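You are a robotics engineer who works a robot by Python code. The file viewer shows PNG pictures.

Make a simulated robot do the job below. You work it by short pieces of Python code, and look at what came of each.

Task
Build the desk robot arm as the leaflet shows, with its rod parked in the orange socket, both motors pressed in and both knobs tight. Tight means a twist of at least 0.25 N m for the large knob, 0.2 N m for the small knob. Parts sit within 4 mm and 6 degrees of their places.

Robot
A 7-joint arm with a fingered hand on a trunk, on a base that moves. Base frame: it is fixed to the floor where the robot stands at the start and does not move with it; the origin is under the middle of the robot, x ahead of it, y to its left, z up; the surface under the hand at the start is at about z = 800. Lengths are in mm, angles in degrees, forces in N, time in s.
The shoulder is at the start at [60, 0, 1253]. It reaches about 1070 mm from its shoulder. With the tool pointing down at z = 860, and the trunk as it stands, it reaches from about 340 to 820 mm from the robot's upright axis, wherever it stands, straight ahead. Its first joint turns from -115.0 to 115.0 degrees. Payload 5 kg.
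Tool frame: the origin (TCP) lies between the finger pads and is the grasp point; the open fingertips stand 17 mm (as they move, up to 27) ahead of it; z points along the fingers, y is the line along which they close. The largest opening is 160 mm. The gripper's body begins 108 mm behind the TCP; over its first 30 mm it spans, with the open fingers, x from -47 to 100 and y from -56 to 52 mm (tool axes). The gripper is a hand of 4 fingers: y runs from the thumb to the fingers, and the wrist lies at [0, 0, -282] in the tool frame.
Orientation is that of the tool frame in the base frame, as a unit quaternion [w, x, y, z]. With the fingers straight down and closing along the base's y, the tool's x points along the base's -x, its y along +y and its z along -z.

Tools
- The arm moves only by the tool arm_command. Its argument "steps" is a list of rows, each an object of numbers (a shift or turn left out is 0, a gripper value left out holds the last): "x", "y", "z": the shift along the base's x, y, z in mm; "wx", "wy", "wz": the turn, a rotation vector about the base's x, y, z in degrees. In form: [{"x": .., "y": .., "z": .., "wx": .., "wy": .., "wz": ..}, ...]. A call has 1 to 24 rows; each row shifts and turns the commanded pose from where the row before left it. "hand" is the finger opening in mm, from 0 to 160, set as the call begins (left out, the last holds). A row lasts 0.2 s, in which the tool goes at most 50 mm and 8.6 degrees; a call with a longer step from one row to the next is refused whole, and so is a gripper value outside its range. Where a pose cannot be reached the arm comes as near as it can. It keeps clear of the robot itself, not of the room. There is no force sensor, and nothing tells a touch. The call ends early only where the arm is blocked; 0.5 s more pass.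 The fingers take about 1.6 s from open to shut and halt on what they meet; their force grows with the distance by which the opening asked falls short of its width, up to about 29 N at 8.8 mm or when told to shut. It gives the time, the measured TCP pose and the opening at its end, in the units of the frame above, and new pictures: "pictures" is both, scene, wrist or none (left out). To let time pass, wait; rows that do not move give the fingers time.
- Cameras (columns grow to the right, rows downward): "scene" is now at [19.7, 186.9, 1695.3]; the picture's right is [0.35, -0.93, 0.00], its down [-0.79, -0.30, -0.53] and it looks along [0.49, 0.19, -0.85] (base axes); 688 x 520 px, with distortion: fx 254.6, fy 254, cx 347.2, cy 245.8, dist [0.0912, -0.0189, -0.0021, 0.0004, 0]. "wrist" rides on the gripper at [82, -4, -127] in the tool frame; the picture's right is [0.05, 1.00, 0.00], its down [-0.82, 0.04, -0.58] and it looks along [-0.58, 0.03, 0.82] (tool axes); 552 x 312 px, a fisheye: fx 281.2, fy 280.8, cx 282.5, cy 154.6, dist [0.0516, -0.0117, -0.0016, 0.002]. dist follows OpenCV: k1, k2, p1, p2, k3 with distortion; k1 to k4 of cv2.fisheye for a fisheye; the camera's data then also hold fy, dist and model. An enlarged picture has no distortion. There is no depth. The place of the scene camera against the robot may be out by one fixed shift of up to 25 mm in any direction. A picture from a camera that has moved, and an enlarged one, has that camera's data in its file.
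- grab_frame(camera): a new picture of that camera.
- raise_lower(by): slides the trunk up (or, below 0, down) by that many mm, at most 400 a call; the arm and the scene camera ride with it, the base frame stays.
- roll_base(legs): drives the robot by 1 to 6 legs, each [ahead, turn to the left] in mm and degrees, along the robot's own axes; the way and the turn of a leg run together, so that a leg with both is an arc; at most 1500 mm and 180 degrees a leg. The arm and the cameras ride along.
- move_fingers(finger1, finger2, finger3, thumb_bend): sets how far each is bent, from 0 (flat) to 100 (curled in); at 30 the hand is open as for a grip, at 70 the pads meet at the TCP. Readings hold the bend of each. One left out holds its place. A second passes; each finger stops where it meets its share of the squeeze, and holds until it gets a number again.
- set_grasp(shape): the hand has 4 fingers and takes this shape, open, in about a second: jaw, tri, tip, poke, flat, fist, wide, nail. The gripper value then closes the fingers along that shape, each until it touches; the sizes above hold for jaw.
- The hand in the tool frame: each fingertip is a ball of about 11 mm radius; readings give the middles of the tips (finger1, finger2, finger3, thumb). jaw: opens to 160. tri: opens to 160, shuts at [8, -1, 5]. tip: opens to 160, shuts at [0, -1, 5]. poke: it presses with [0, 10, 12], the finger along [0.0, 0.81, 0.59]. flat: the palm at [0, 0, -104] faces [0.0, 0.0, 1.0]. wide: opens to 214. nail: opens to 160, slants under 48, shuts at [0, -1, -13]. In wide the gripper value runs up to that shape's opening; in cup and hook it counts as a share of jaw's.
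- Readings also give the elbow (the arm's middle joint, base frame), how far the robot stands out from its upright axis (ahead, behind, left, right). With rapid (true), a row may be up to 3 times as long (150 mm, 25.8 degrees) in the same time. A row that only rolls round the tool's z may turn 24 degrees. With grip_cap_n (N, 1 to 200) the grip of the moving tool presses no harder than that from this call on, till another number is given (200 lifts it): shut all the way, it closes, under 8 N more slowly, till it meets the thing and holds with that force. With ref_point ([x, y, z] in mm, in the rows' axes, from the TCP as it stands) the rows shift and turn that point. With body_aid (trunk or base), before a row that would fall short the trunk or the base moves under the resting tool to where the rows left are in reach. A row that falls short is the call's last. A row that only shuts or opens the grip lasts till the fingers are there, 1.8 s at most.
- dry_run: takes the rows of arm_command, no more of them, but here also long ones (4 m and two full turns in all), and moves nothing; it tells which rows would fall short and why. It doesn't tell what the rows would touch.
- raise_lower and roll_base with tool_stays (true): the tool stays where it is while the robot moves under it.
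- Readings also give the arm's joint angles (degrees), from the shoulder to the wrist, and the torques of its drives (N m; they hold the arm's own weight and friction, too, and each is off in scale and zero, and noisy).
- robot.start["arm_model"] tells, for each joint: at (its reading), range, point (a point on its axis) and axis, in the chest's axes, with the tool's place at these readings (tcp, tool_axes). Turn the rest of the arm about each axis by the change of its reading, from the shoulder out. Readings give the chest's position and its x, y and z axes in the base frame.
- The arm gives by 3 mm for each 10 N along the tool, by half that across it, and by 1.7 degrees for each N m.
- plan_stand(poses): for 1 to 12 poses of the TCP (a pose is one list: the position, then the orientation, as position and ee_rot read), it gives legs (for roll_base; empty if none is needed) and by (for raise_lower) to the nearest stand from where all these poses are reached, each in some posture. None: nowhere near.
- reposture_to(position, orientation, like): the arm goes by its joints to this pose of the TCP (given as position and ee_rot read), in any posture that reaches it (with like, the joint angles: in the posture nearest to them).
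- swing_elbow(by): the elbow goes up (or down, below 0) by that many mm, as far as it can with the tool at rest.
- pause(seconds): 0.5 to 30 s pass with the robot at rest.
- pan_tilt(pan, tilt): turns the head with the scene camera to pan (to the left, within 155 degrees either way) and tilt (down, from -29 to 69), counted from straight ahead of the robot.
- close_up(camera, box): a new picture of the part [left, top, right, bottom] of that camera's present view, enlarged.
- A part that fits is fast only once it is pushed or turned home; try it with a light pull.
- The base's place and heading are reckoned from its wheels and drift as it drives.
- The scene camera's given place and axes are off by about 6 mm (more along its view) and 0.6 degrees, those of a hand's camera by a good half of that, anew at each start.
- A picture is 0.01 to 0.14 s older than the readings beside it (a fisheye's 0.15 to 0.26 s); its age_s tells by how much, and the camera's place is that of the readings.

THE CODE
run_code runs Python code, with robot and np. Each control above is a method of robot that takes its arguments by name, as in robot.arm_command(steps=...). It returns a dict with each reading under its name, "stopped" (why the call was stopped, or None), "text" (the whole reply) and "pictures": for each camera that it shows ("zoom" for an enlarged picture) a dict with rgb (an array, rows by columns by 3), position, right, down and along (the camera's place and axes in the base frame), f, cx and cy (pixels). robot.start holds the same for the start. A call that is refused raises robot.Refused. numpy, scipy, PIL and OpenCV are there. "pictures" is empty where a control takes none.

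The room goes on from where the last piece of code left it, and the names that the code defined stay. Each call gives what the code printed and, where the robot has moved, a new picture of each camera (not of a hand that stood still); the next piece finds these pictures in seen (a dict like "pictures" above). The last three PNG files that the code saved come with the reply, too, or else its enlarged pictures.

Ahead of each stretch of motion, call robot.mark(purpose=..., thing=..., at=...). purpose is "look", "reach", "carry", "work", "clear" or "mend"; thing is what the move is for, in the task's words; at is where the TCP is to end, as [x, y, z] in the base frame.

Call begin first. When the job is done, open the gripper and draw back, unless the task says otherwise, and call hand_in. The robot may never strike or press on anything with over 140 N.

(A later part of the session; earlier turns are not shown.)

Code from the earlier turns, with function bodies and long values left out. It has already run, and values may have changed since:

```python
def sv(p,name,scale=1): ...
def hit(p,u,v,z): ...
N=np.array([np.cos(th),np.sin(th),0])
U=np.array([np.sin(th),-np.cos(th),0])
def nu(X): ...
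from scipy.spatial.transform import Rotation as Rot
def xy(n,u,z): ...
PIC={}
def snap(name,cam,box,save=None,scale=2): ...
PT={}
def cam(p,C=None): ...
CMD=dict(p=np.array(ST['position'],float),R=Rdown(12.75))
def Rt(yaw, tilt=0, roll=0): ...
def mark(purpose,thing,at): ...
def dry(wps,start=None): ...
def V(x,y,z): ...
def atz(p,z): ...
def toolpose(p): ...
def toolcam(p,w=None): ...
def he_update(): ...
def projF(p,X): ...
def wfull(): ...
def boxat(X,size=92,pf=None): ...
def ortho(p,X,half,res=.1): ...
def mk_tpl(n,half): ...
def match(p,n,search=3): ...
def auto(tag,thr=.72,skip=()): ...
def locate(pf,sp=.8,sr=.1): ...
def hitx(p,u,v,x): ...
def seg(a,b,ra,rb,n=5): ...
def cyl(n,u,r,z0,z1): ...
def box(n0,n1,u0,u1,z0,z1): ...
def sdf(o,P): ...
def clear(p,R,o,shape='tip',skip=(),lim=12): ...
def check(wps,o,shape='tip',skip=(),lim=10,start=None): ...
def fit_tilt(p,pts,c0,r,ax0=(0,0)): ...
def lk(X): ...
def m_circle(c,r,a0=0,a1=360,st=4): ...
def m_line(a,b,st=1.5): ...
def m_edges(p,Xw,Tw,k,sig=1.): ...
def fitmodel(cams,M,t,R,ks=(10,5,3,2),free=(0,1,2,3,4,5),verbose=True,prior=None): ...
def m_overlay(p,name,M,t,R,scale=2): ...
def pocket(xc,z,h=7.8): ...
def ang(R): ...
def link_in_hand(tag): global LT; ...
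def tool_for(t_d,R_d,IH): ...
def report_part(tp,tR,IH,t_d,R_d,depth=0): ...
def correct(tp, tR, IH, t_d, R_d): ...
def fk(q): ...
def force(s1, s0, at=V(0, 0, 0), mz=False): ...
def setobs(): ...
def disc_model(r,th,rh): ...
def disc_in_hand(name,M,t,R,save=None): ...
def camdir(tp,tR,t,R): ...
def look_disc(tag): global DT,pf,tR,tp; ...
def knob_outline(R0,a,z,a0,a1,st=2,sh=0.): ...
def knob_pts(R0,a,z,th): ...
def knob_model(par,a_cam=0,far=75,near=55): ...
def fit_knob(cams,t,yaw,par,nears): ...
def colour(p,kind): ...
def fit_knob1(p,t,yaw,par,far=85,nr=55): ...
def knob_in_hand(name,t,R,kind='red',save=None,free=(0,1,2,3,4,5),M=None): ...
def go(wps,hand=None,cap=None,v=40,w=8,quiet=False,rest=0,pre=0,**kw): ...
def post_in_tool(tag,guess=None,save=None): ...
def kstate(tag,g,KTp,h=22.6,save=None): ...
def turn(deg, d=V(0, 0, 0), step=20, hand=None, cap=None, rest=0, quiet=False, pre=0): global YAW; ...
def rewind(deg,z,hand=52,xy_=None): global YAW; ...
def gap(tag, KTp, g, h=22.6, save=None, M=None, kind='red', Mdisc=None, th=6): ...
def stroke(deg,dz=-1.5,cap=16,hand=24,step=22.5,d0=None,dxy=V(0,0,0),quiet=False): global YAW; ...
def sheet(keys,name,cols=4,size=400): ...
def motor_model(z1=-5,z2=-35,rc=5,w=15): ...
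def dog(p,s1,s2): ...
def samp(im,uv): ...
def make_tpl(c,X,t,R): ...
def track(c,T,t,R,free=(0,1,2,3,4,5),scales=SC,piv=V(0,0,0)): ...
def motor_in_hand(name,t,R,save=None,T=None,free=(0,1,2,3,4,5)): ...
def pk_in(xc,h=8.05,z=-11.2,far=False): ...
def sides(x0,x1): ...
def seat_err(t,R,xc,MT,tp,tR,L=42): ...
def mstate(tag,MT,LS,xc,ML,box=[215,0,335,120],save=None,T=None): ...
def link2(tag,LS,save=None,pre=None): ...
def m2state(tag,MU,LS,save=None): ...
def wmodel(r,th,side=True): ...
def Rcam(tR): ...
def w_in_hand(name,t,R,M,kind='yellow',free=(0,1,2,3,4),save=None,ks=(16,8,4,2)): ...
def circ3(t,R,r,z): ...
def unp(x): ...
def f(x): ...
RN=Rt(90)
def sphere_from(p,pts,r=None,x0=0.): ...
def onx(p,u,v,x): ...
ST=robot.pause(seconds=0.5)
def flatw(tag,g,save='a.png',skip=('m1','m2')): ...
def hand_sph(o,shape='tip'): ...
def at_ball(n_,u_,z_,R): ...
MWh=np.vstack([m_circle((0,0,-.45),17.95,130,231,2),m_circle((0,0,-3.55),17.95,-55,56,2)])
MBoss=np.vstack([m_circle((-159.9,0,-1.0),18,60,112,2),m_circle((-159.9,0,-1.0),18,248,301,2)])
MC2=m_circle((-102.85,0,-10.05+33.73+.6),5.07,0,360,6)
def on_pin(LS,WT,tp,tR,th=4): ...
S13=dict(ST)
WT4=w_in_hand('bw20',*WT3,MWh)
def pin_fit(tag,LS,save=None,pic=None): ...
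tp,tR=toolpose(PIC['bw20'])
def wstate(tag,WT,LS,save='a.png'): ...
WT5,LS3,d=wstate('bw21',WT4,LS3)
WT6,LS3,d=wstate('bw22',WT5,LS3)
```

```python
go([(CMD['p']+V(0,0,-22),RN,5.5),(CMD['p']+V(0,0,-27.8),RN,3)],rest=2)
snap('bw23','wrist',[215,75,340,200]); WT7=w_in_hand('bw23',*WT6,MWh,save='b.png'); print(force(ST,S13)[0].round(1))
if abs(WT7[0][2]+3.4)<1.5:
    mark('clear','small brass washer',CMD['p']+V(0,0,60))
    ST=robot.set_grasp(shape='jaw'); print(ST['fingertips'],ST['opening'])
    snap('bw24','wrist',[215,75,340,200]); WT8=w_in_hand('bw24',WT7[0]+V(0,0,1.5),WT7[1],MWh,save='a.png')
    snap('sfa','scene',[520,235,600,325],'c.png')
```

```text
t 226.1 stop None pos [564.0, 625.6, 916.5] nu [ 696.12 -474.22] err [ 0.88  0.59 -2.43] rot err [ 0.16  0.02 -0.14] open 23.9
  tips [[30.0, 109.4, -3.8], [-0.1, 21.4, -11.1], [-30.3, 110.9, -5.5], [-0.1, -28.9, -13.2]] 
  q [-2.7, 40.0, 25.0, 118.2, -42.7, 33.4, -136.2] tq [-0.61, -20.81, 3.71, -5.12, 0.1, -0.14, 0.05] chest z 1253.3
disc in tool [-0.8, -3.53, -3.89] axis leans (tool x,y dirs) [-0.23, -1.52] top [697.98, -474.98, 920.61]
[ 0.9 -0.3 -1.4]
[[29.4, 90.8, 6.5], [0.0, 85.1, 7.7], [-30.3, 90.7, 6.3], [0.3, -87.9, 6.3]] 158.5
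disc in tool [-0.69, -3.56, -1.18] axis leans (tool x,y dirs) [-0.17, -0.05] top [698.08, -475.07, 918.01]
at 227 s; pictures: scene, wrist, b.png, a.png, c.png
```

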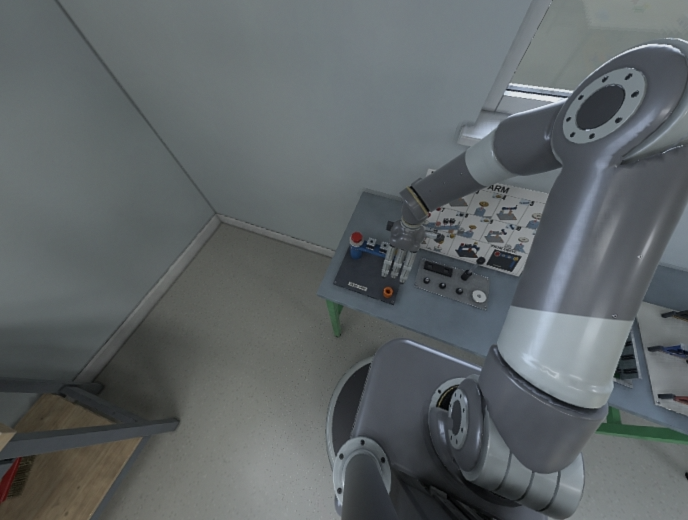

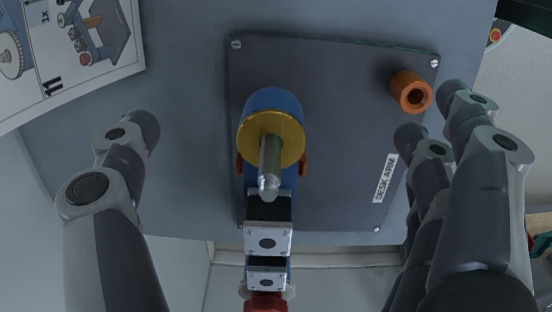

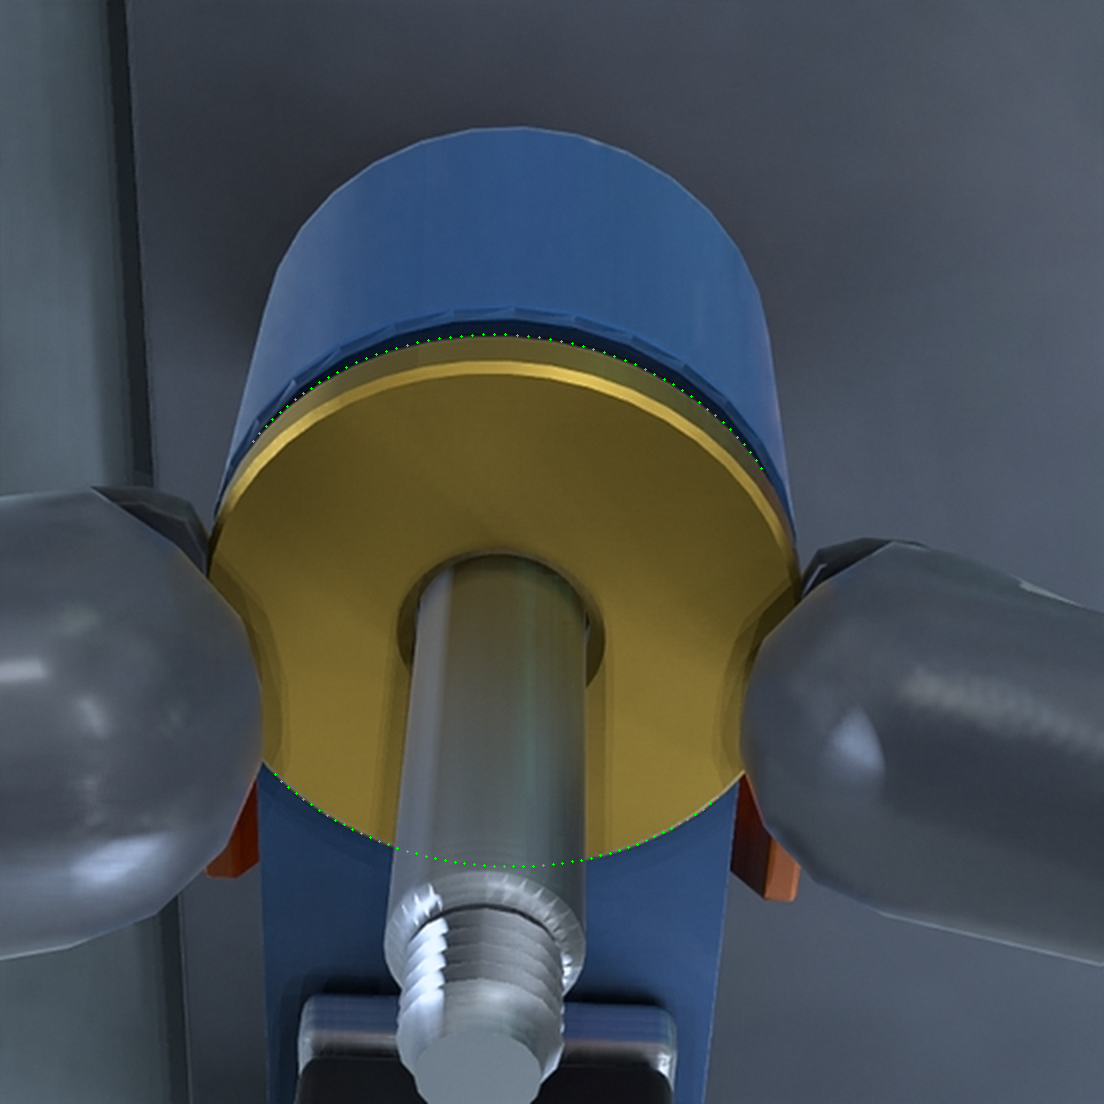

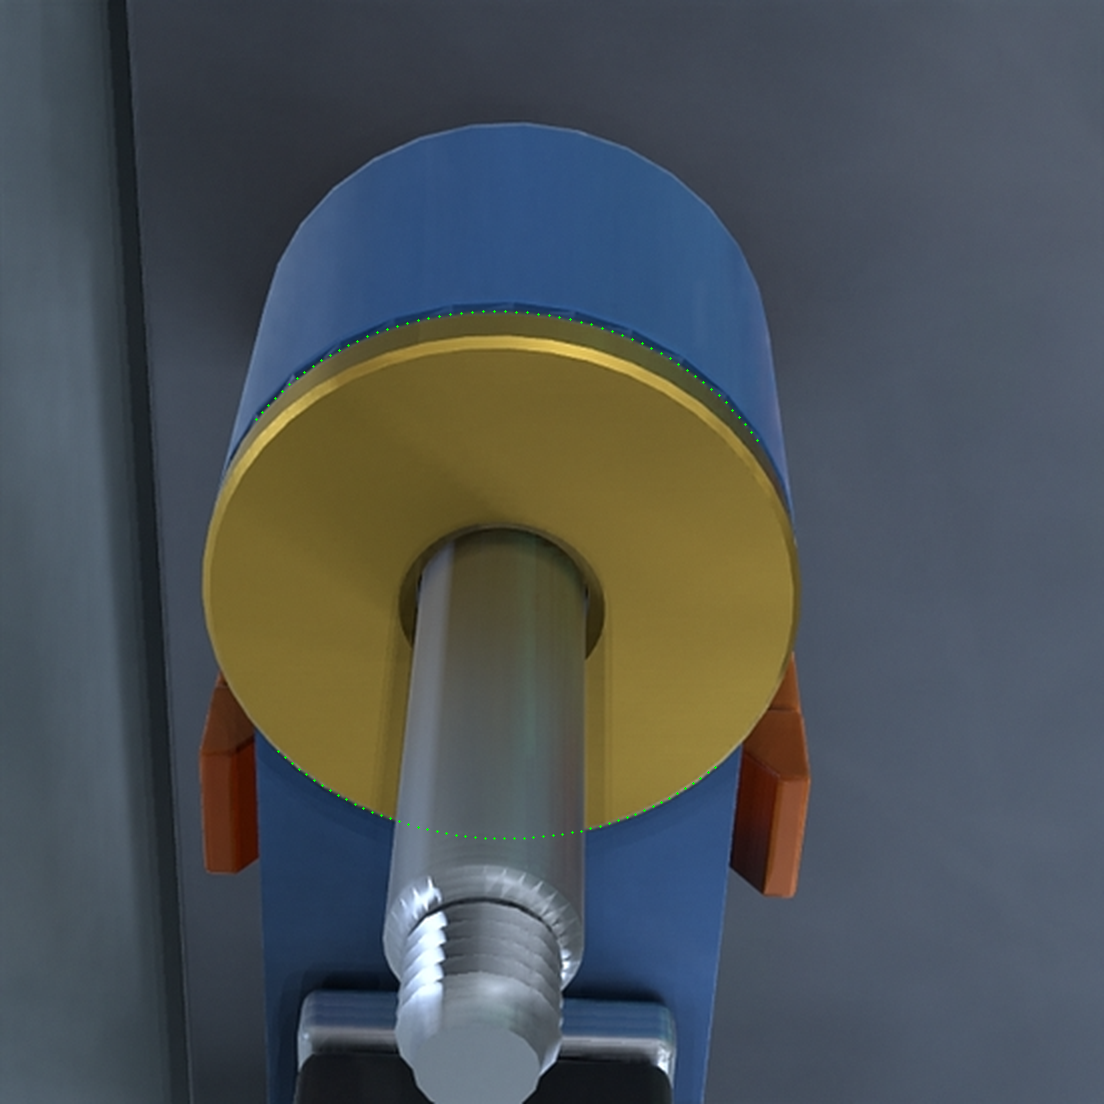

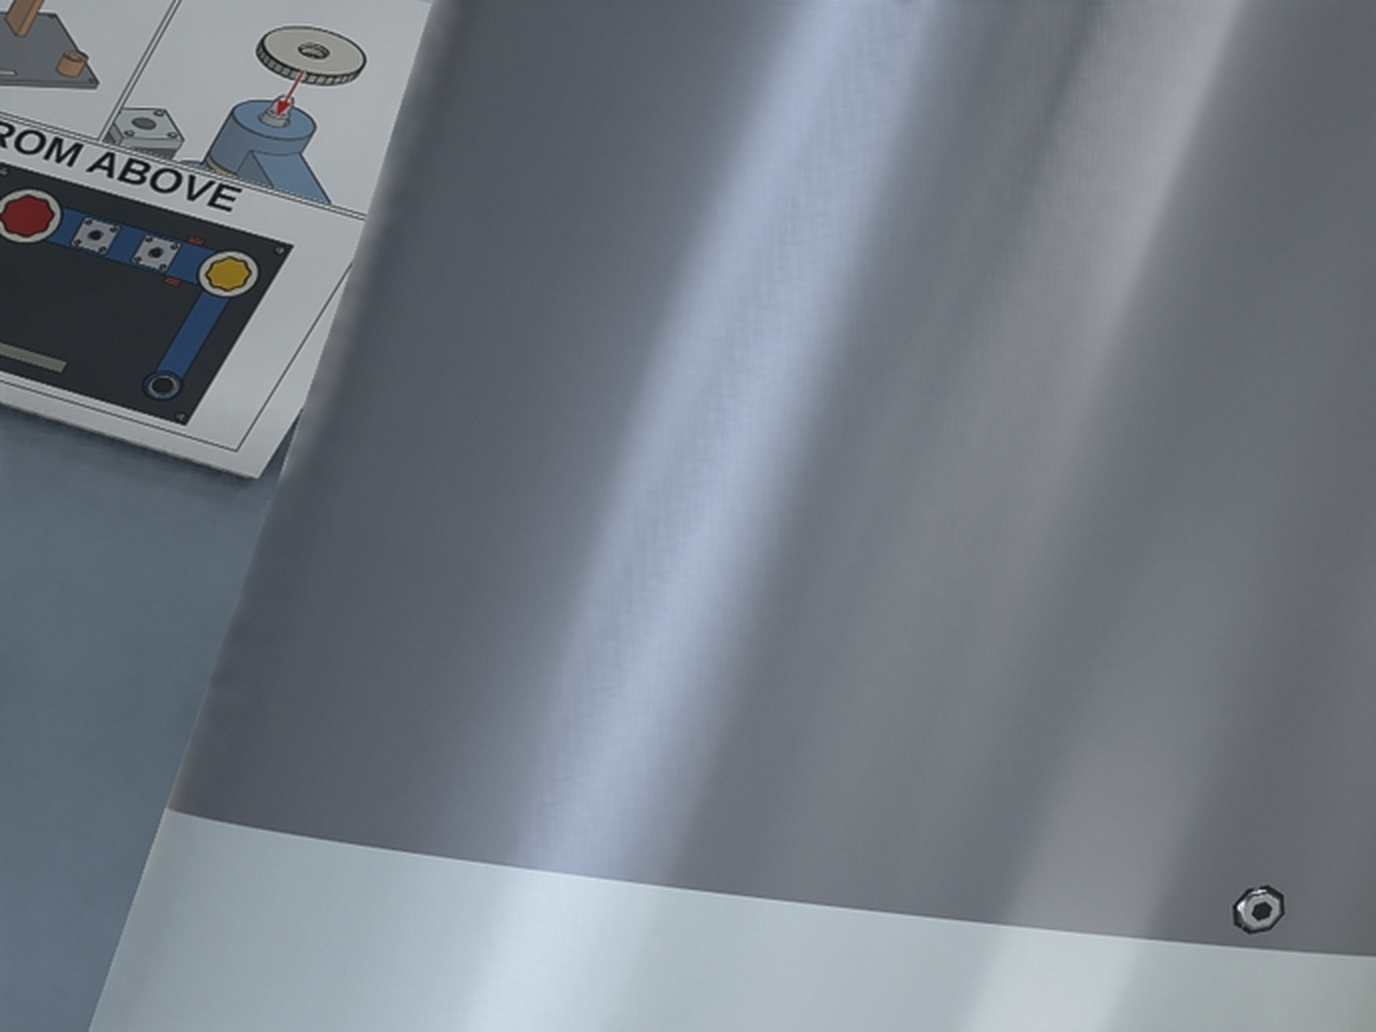

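```python
snap('lf9','scene',[480,200,540,245],'a.png'); snap('lf12','scene',[440,228,500,273],'b.png')
sheet(['w1d','s1d','WC'],'c.png',3,520)
```

```text
at 227 s; pictures: a.png, b.png, c.png
```

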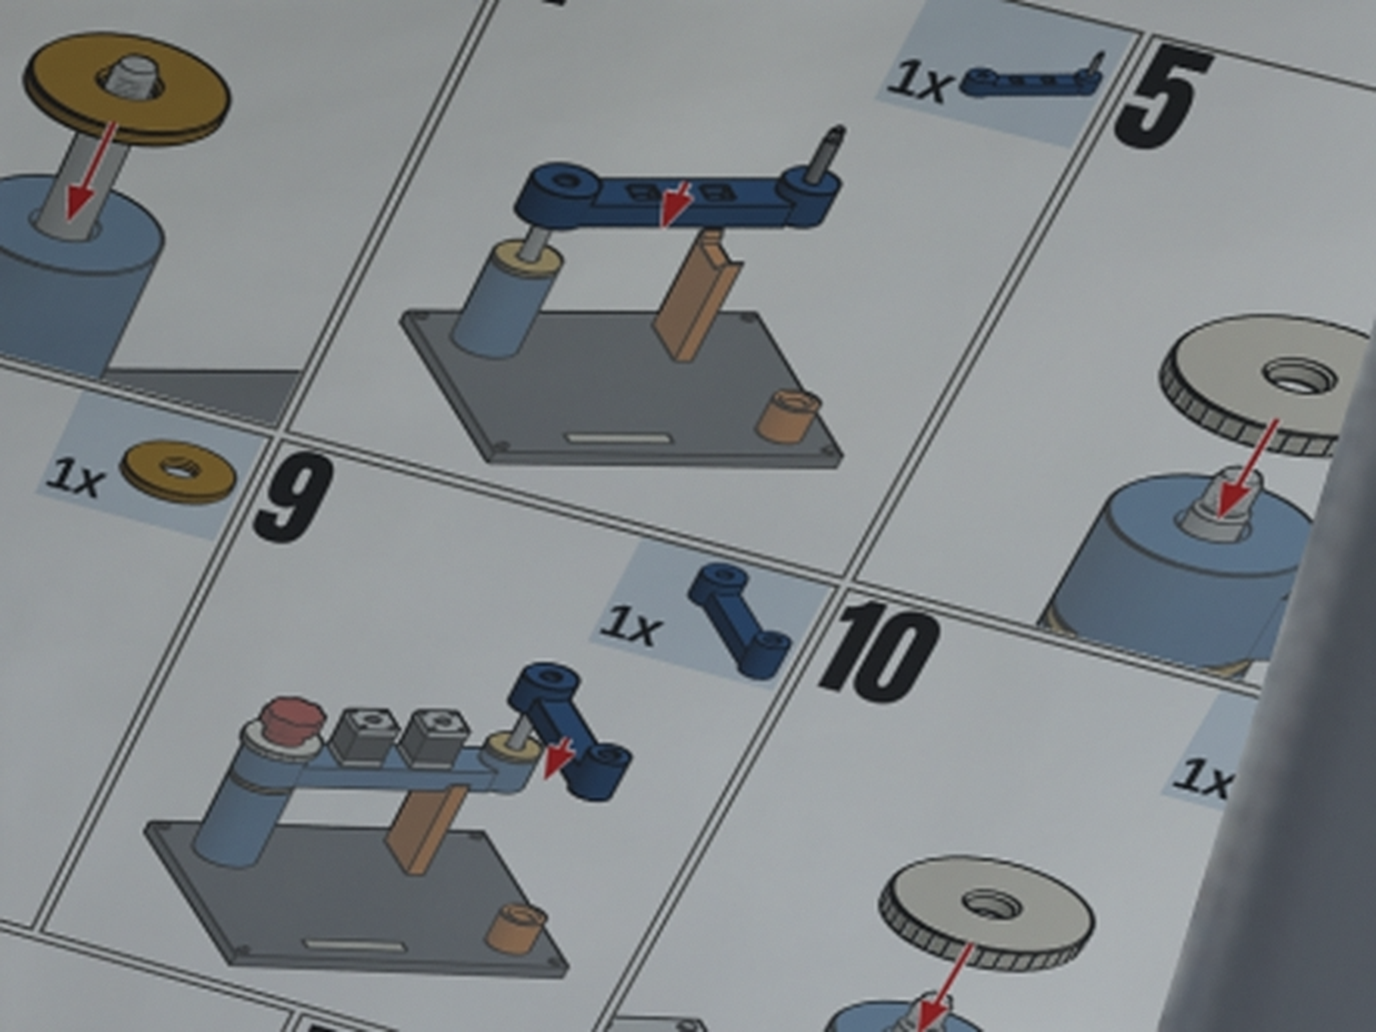

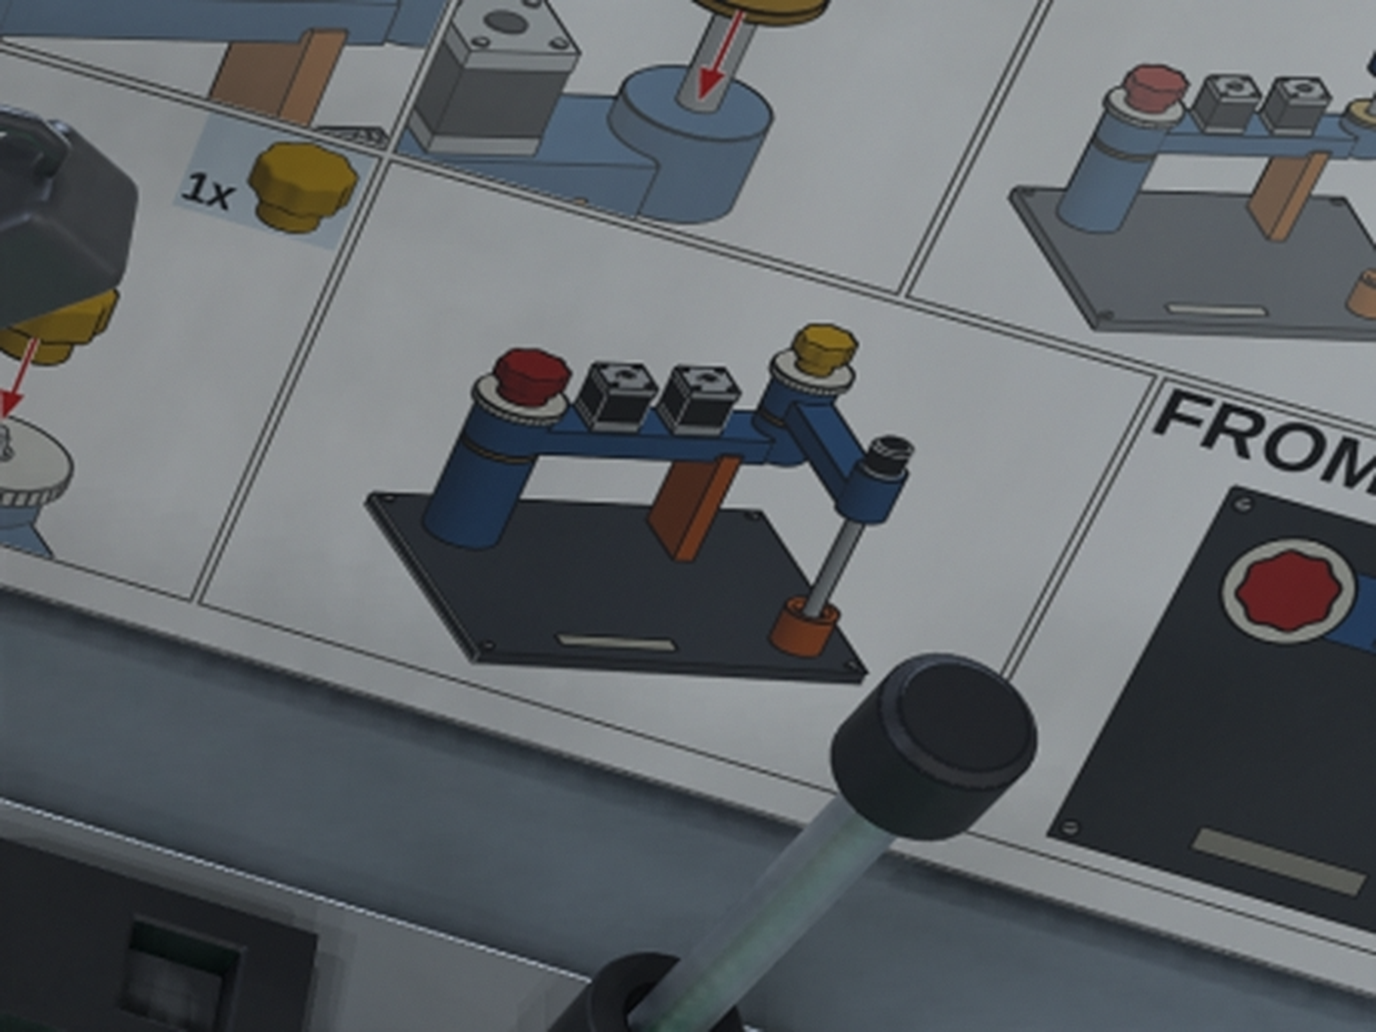

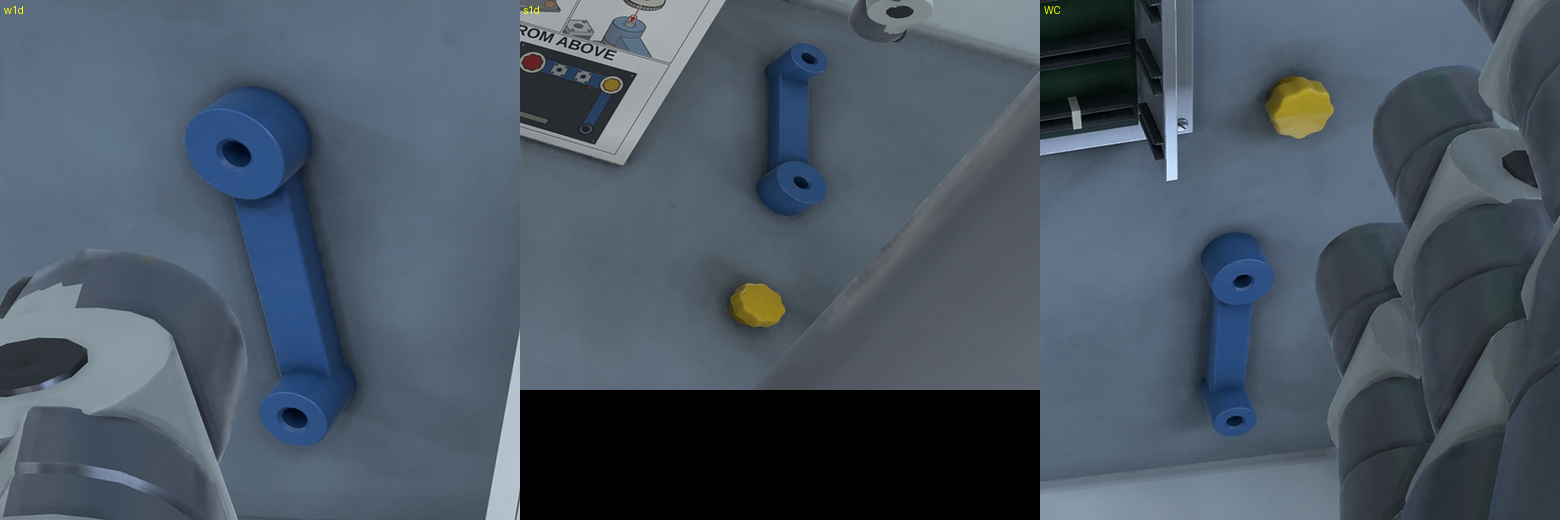

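```python
RF=Rt(-2.9); OFF=V(0,.5,-3.3)
gF=xy(887.4,72,820)
pA=atz(CMD['p'],965)
wpsA=[(pA,RN)]
wpsB=[(xy(690,-430,1000),Rt(82)),(xy(700,-200,1005),Rt(45)),(xy(790,10,975),Rt(12)),(xy(878,68,915),RF),(atz(gF,866)-OFF,RF,20)]
check(wpsA,160,'jaw',lim=15)
check(wpsB,160,'jaw',lim=15,start=wpsA[0])
check(wpsB,54,'jaw',lim=30,start=wpsA[0])
dry(wpsA+wpsB+[(gF,RF)])
```

```text
clearance {}
clearance {('f3', 'leaflet'): (-4.7, [860.0, 56.0, 927.0]), ('f2', 'leaflet'): (6.1, [873.0, 65.0, 918.0]), ('f1', 'leaflet'): (9.4, [885.0, 71.0, 881.0])}
clearance {('thumb', 'pin'): (19.5, [695.0, -469.0, 969.0]), ('f2', 'pin'): (26.5, [695.0, -469.0, 969.0]), ('f3', 'fore'): (12.9, [887.0, 72.0, 869.0]), ('thumb', 'fore'): (18.0, [887.0, 72.0, 869.0]), ('f2', 'fore'): (13.7, [887.0, 72.0, 869.0]), ('f1', 'fore'): (14.5, [887.0, 72.0, 869.0])}
every row is in reach
fingertips at the last pose, as now bent (base frame): [[833.0, 225.0, 811.0], [864.0, 225.0, 809.0], [892.0, 236.0, 811.0], [895.0, 55.0, 811.0]]
at 227 s; pictures: scene, wrist
```

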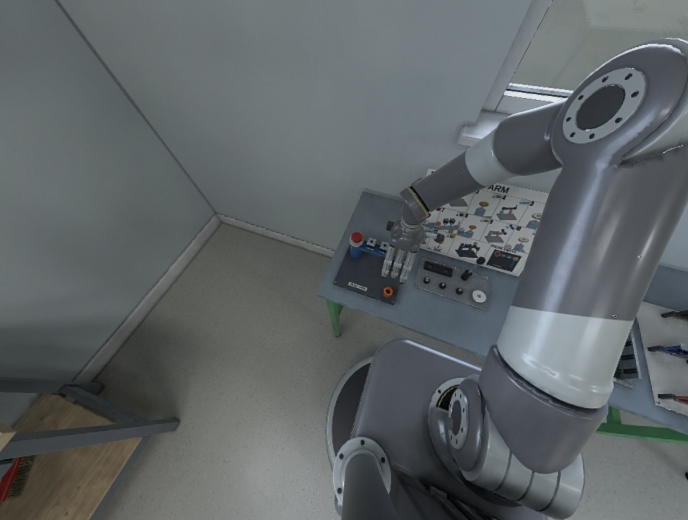

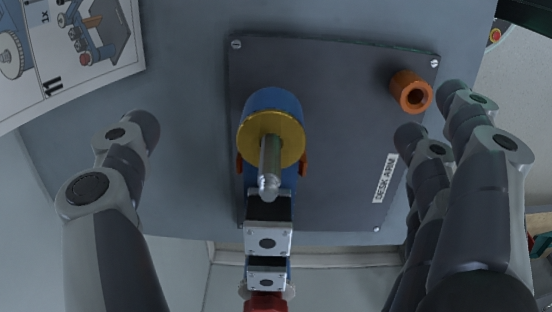

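```python
go(wpsA,v=30,quiet=True)
mark('reach','forearm',gF)
go(wpsB,hand=46,cap=22,v=42,w=8.4,rest=2)
pf=wfull(); sv(pf,'w.png',2)
snap('f1a','wrist',boxat(PT['fa1'],90,pf),'a.png'); snap('f1b','wrist',boxat(PT['fa2'],70,pf),'b.png'); snap('f1c','wrist',boxat(xy(875,71,818),130,pf)); snap('yk1','wrist',boxat(PT['yk'],70,pf))
```

```text
t 232.1 stop None pos [879.6, 140.7, 866.8] nu [887.9   71.63] err [ 0.39  0.98 -2.5 ] rot err [ 0.11  0.01 -0.13] open 45.5
  tips [[30.0, 33.0, 7.0], [-0.1, 32.5, 5.9], [-30.5, 33.2, 6.1], [-0.6, -35.0, 3.8]] 
  q [32.3, 70.3, 6.3, 55.9, -24.4, 63.5, -131.1] tq [0.55, -31.9, 1.78, -8.55, 0.17, -0.06, 0.05] chest z 1252.9
at 232 s; pictures: scene, wrist, w.png, a.png, b.png
```

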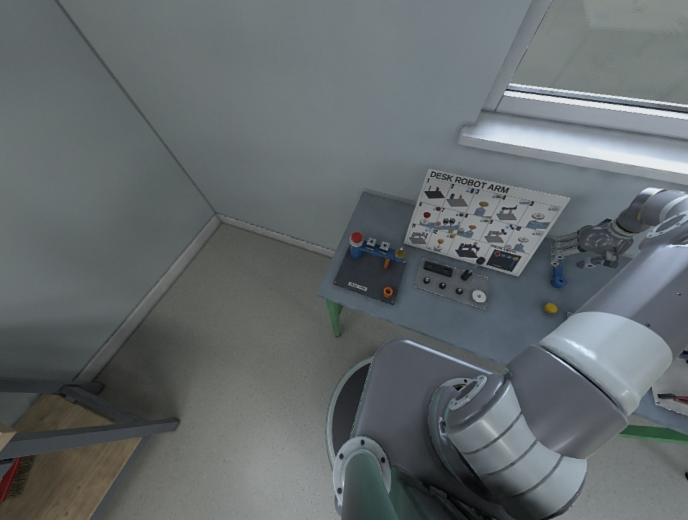

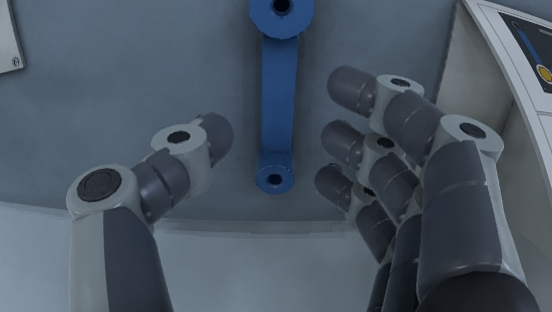

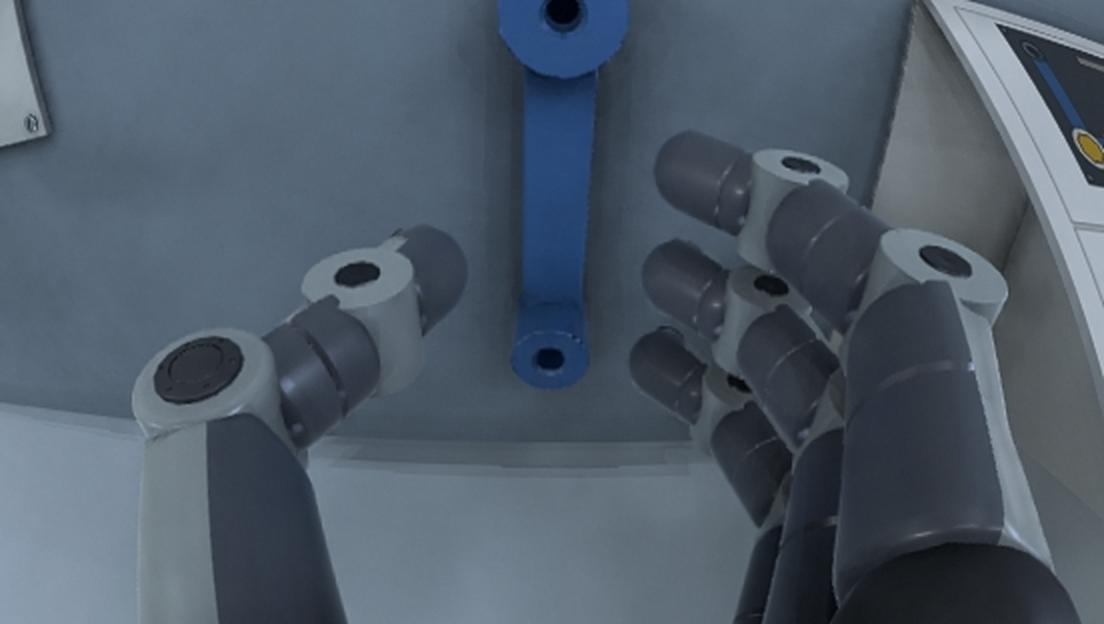

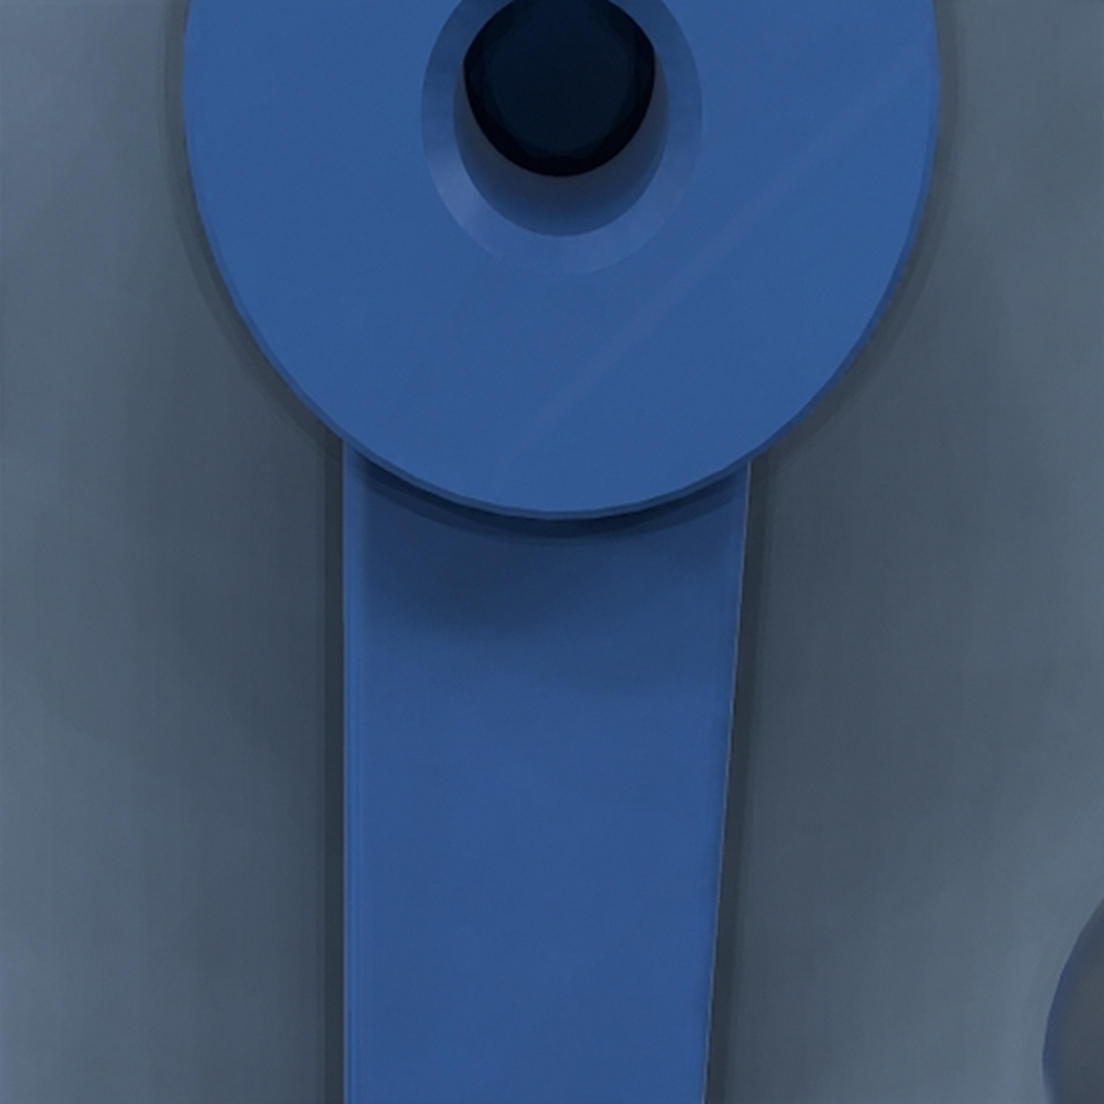

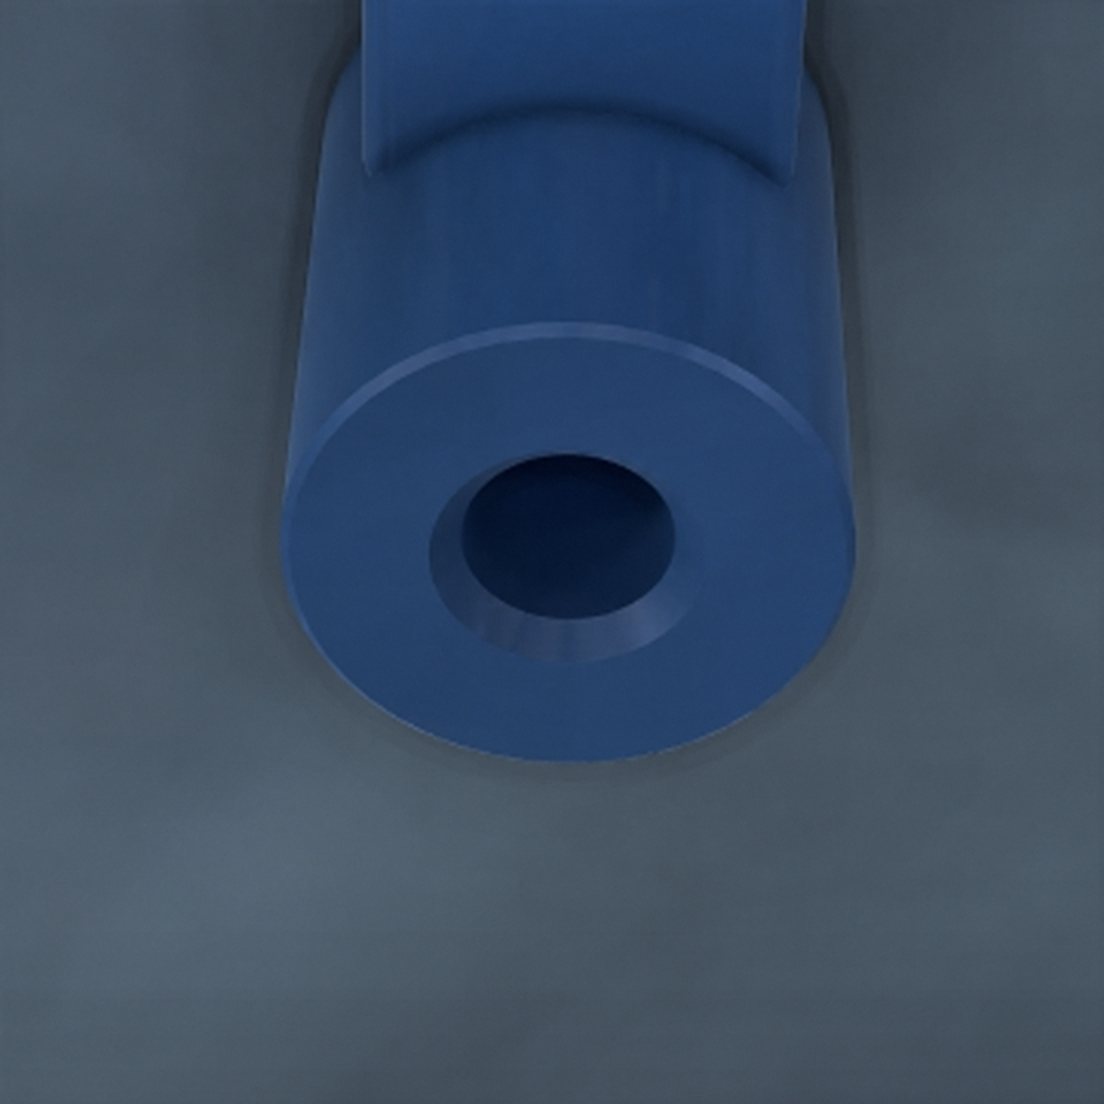

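```python
tp,tR=toolpose(PIC['f1a']); print(nu(tp))
ca=colour(cam(PIC['f1a']),'blue'); cb=colour(cam(PIC['f1b']),'blue'); cc_=colour(cam(PIC['f1c']),'blue')
RFo=Rot.from_euler('z',13.7-2.9,degrees=True).as_matrix()
Mh=np.vstack([m_circle((0,0,-.7),18,40,100,2),m_circle((0,0,-.7),18,260,321,2)])
th,_=fitmodel([ca],Mh,PT['fa1'],RFo,ks=(40,20,8,4,2),free=(0,1,2)); print('hub',nu(th))
for r_ in (13,14,15):
    Mb=m_circle((0,0,-.6),r_,-100,101,2)
    tb,_=fitmodel([cb],Mb,PT['fa2'],RFo,ks=(40,20,8,4,2),free=(0,1,2),verbose=False); print(r_,'boss',nu(tb),np.linalg.norm((tb-th)[:2]).round(2))
c=cam(PIC['f1b'])
for z in(816,818,820,822): print(z,[nu(hit(c,u/2,v/2,z)).round(1).tolist() for u,v in((368,178),(790,190),(565,108))])
```

```text
[889.3  70.9 865.5]
fit med 0.08 n 61 t [820.37, 129.42, 826.96] rot [0.0, 0.0, 10.8]
hub [827.7  68.6 827. ]
13 boss [933.4  73.8 846. ] 105.86
14 boss [942.8  74.1 835.1] 115.26
15 boss [952.2  74.5 824.2] 124.65
816 [[933.7, 84.4, 816.0], [934.6, 62.8, 816.0], [929.4, 74.2, 816.0]]
818 [[932.2, 84.2, 818.0], [933.2, 62.9, 818.0], [928.1, 74.2, 818.0]]
820 [[930.8, 84.0, 820.0], [931.8, 63.0, 820.0], [926.7, 74.1, 820.0]]
822 [[929.4, 83.8, 822.0], [930.3, 63.0, 822.0], [925.3, 74.0, 822.0]]
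at 232 s; pictures: none, as the robot has not moved
```

```python
tb,_=fitmodel([cb],m_circle((0,0,-.6),14,-100,101,2),PT['fa2'],RFo,ks=(20,8,4,2),free=(0,1,2),verbose=False)
dF=atz(tb-th,0); dF/=np.linalg.norm(dF); RFo=np.stack([dF,np.cross(V(0,0,1),dF),V(0,0,1)],1)
RF=Rt(-2.6)
want=atz(th+dF*63,th[2]-26+18.6)
S14=dict(ST)
pF=CMD['p']+want-tp
go([(pF+V(0,0,12),RF,18),(pF,RF,4)],rest=2)
print(force(ST,S14)[0].round(1))
MF=np.vstack([m_circle((0,0,-.7),18,42,125,2),m_circle((0,0,-.7),18,235,319,2),m_circle((115.1,0,7.4),14,-95,96,3),m_line((22,11,-10.5),(44,11,-10.5)),m_line((22,-11,-10.5),(92,-11,-10.5))])
def fore_pics(tag):
    snap(tag+'a','wrist',[232,0,332,100]); snap(tag+'b','wrist',[215,90,335,210]); snap(tag+'c','wrist',[235,175,315,255])
def fore_in_hand(tag,t,R,save=None,free=(0,1,2,3,4,5),M=None,ks=(16,8,4,2)):
    M=MF if M is None else M
    cs=[colour(toolcam(PIC[tag+k]),'blue') for k in 'ac']
    t,R=fitmodel(cs,M,t,R,ks=ks,free=free)
    tp,tR=toolpose(PIC[tag+'a']); Rw=tR@R; print('forearm in tool',t.round(2).tolist(),'leans (along, across)',np.degrees([Rw[2,0],Rw[2,1]]).round(2).tolist(),'dir',np.degrees(np.arctan2(Rw[:,0]@U,Rw[:,0]@N)).round(2),'hub',nu(tp+tR@t).round(2).tolist())
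    if save: m_overlay(cs[0],'a.png',M,t,R); m_overlay(cs[1],'b.png',M,t,R)
    return t,R
fore_pics('f2'); tp2,tR2=toolpose(PIC['f2a'])
FT0=fore_in_hand('f2',tR2.T@(th-tp2),tR2.T@RFo,save=1,free=(0,1,2,5),ks=(30,16,8,4,2))
```

```text
t 233.5 stop None pos [880.0, 140.2, 820.0] nu [888.17  72.21] err [-0.61  0.83 -3.33] rot err [ 0.13 -0.1  -0.43] open 45.5
  tips [[30.0, 33.0, 7.0], [-0.1, 32.5, 5.9], [-30.5, 33.2, 6.1], [-0.6, -35.0, 3.8]] 
  q [32.2, 75.5, 6.4, 52.6, -24.1, 61.1, -130.3] tq [0.05, -32.31, 1.68, -8.3, 0.07, -0.11, 0.03] chest z 1252.9
[ 0.   0.2 -0. ]
fit med 0.26 n 117 t [62.34, -1.25, -7.16] rot [-0.24, -179.89, -0.17]
forearm in tool [62.34, -1.25, -7.16] leans (along, across) [-0.0, 0.0] dir 2.79 hub [826.42, 70.4, 829.0]
at 234 s; pictures: scene, wrist, a.png, b.png
```

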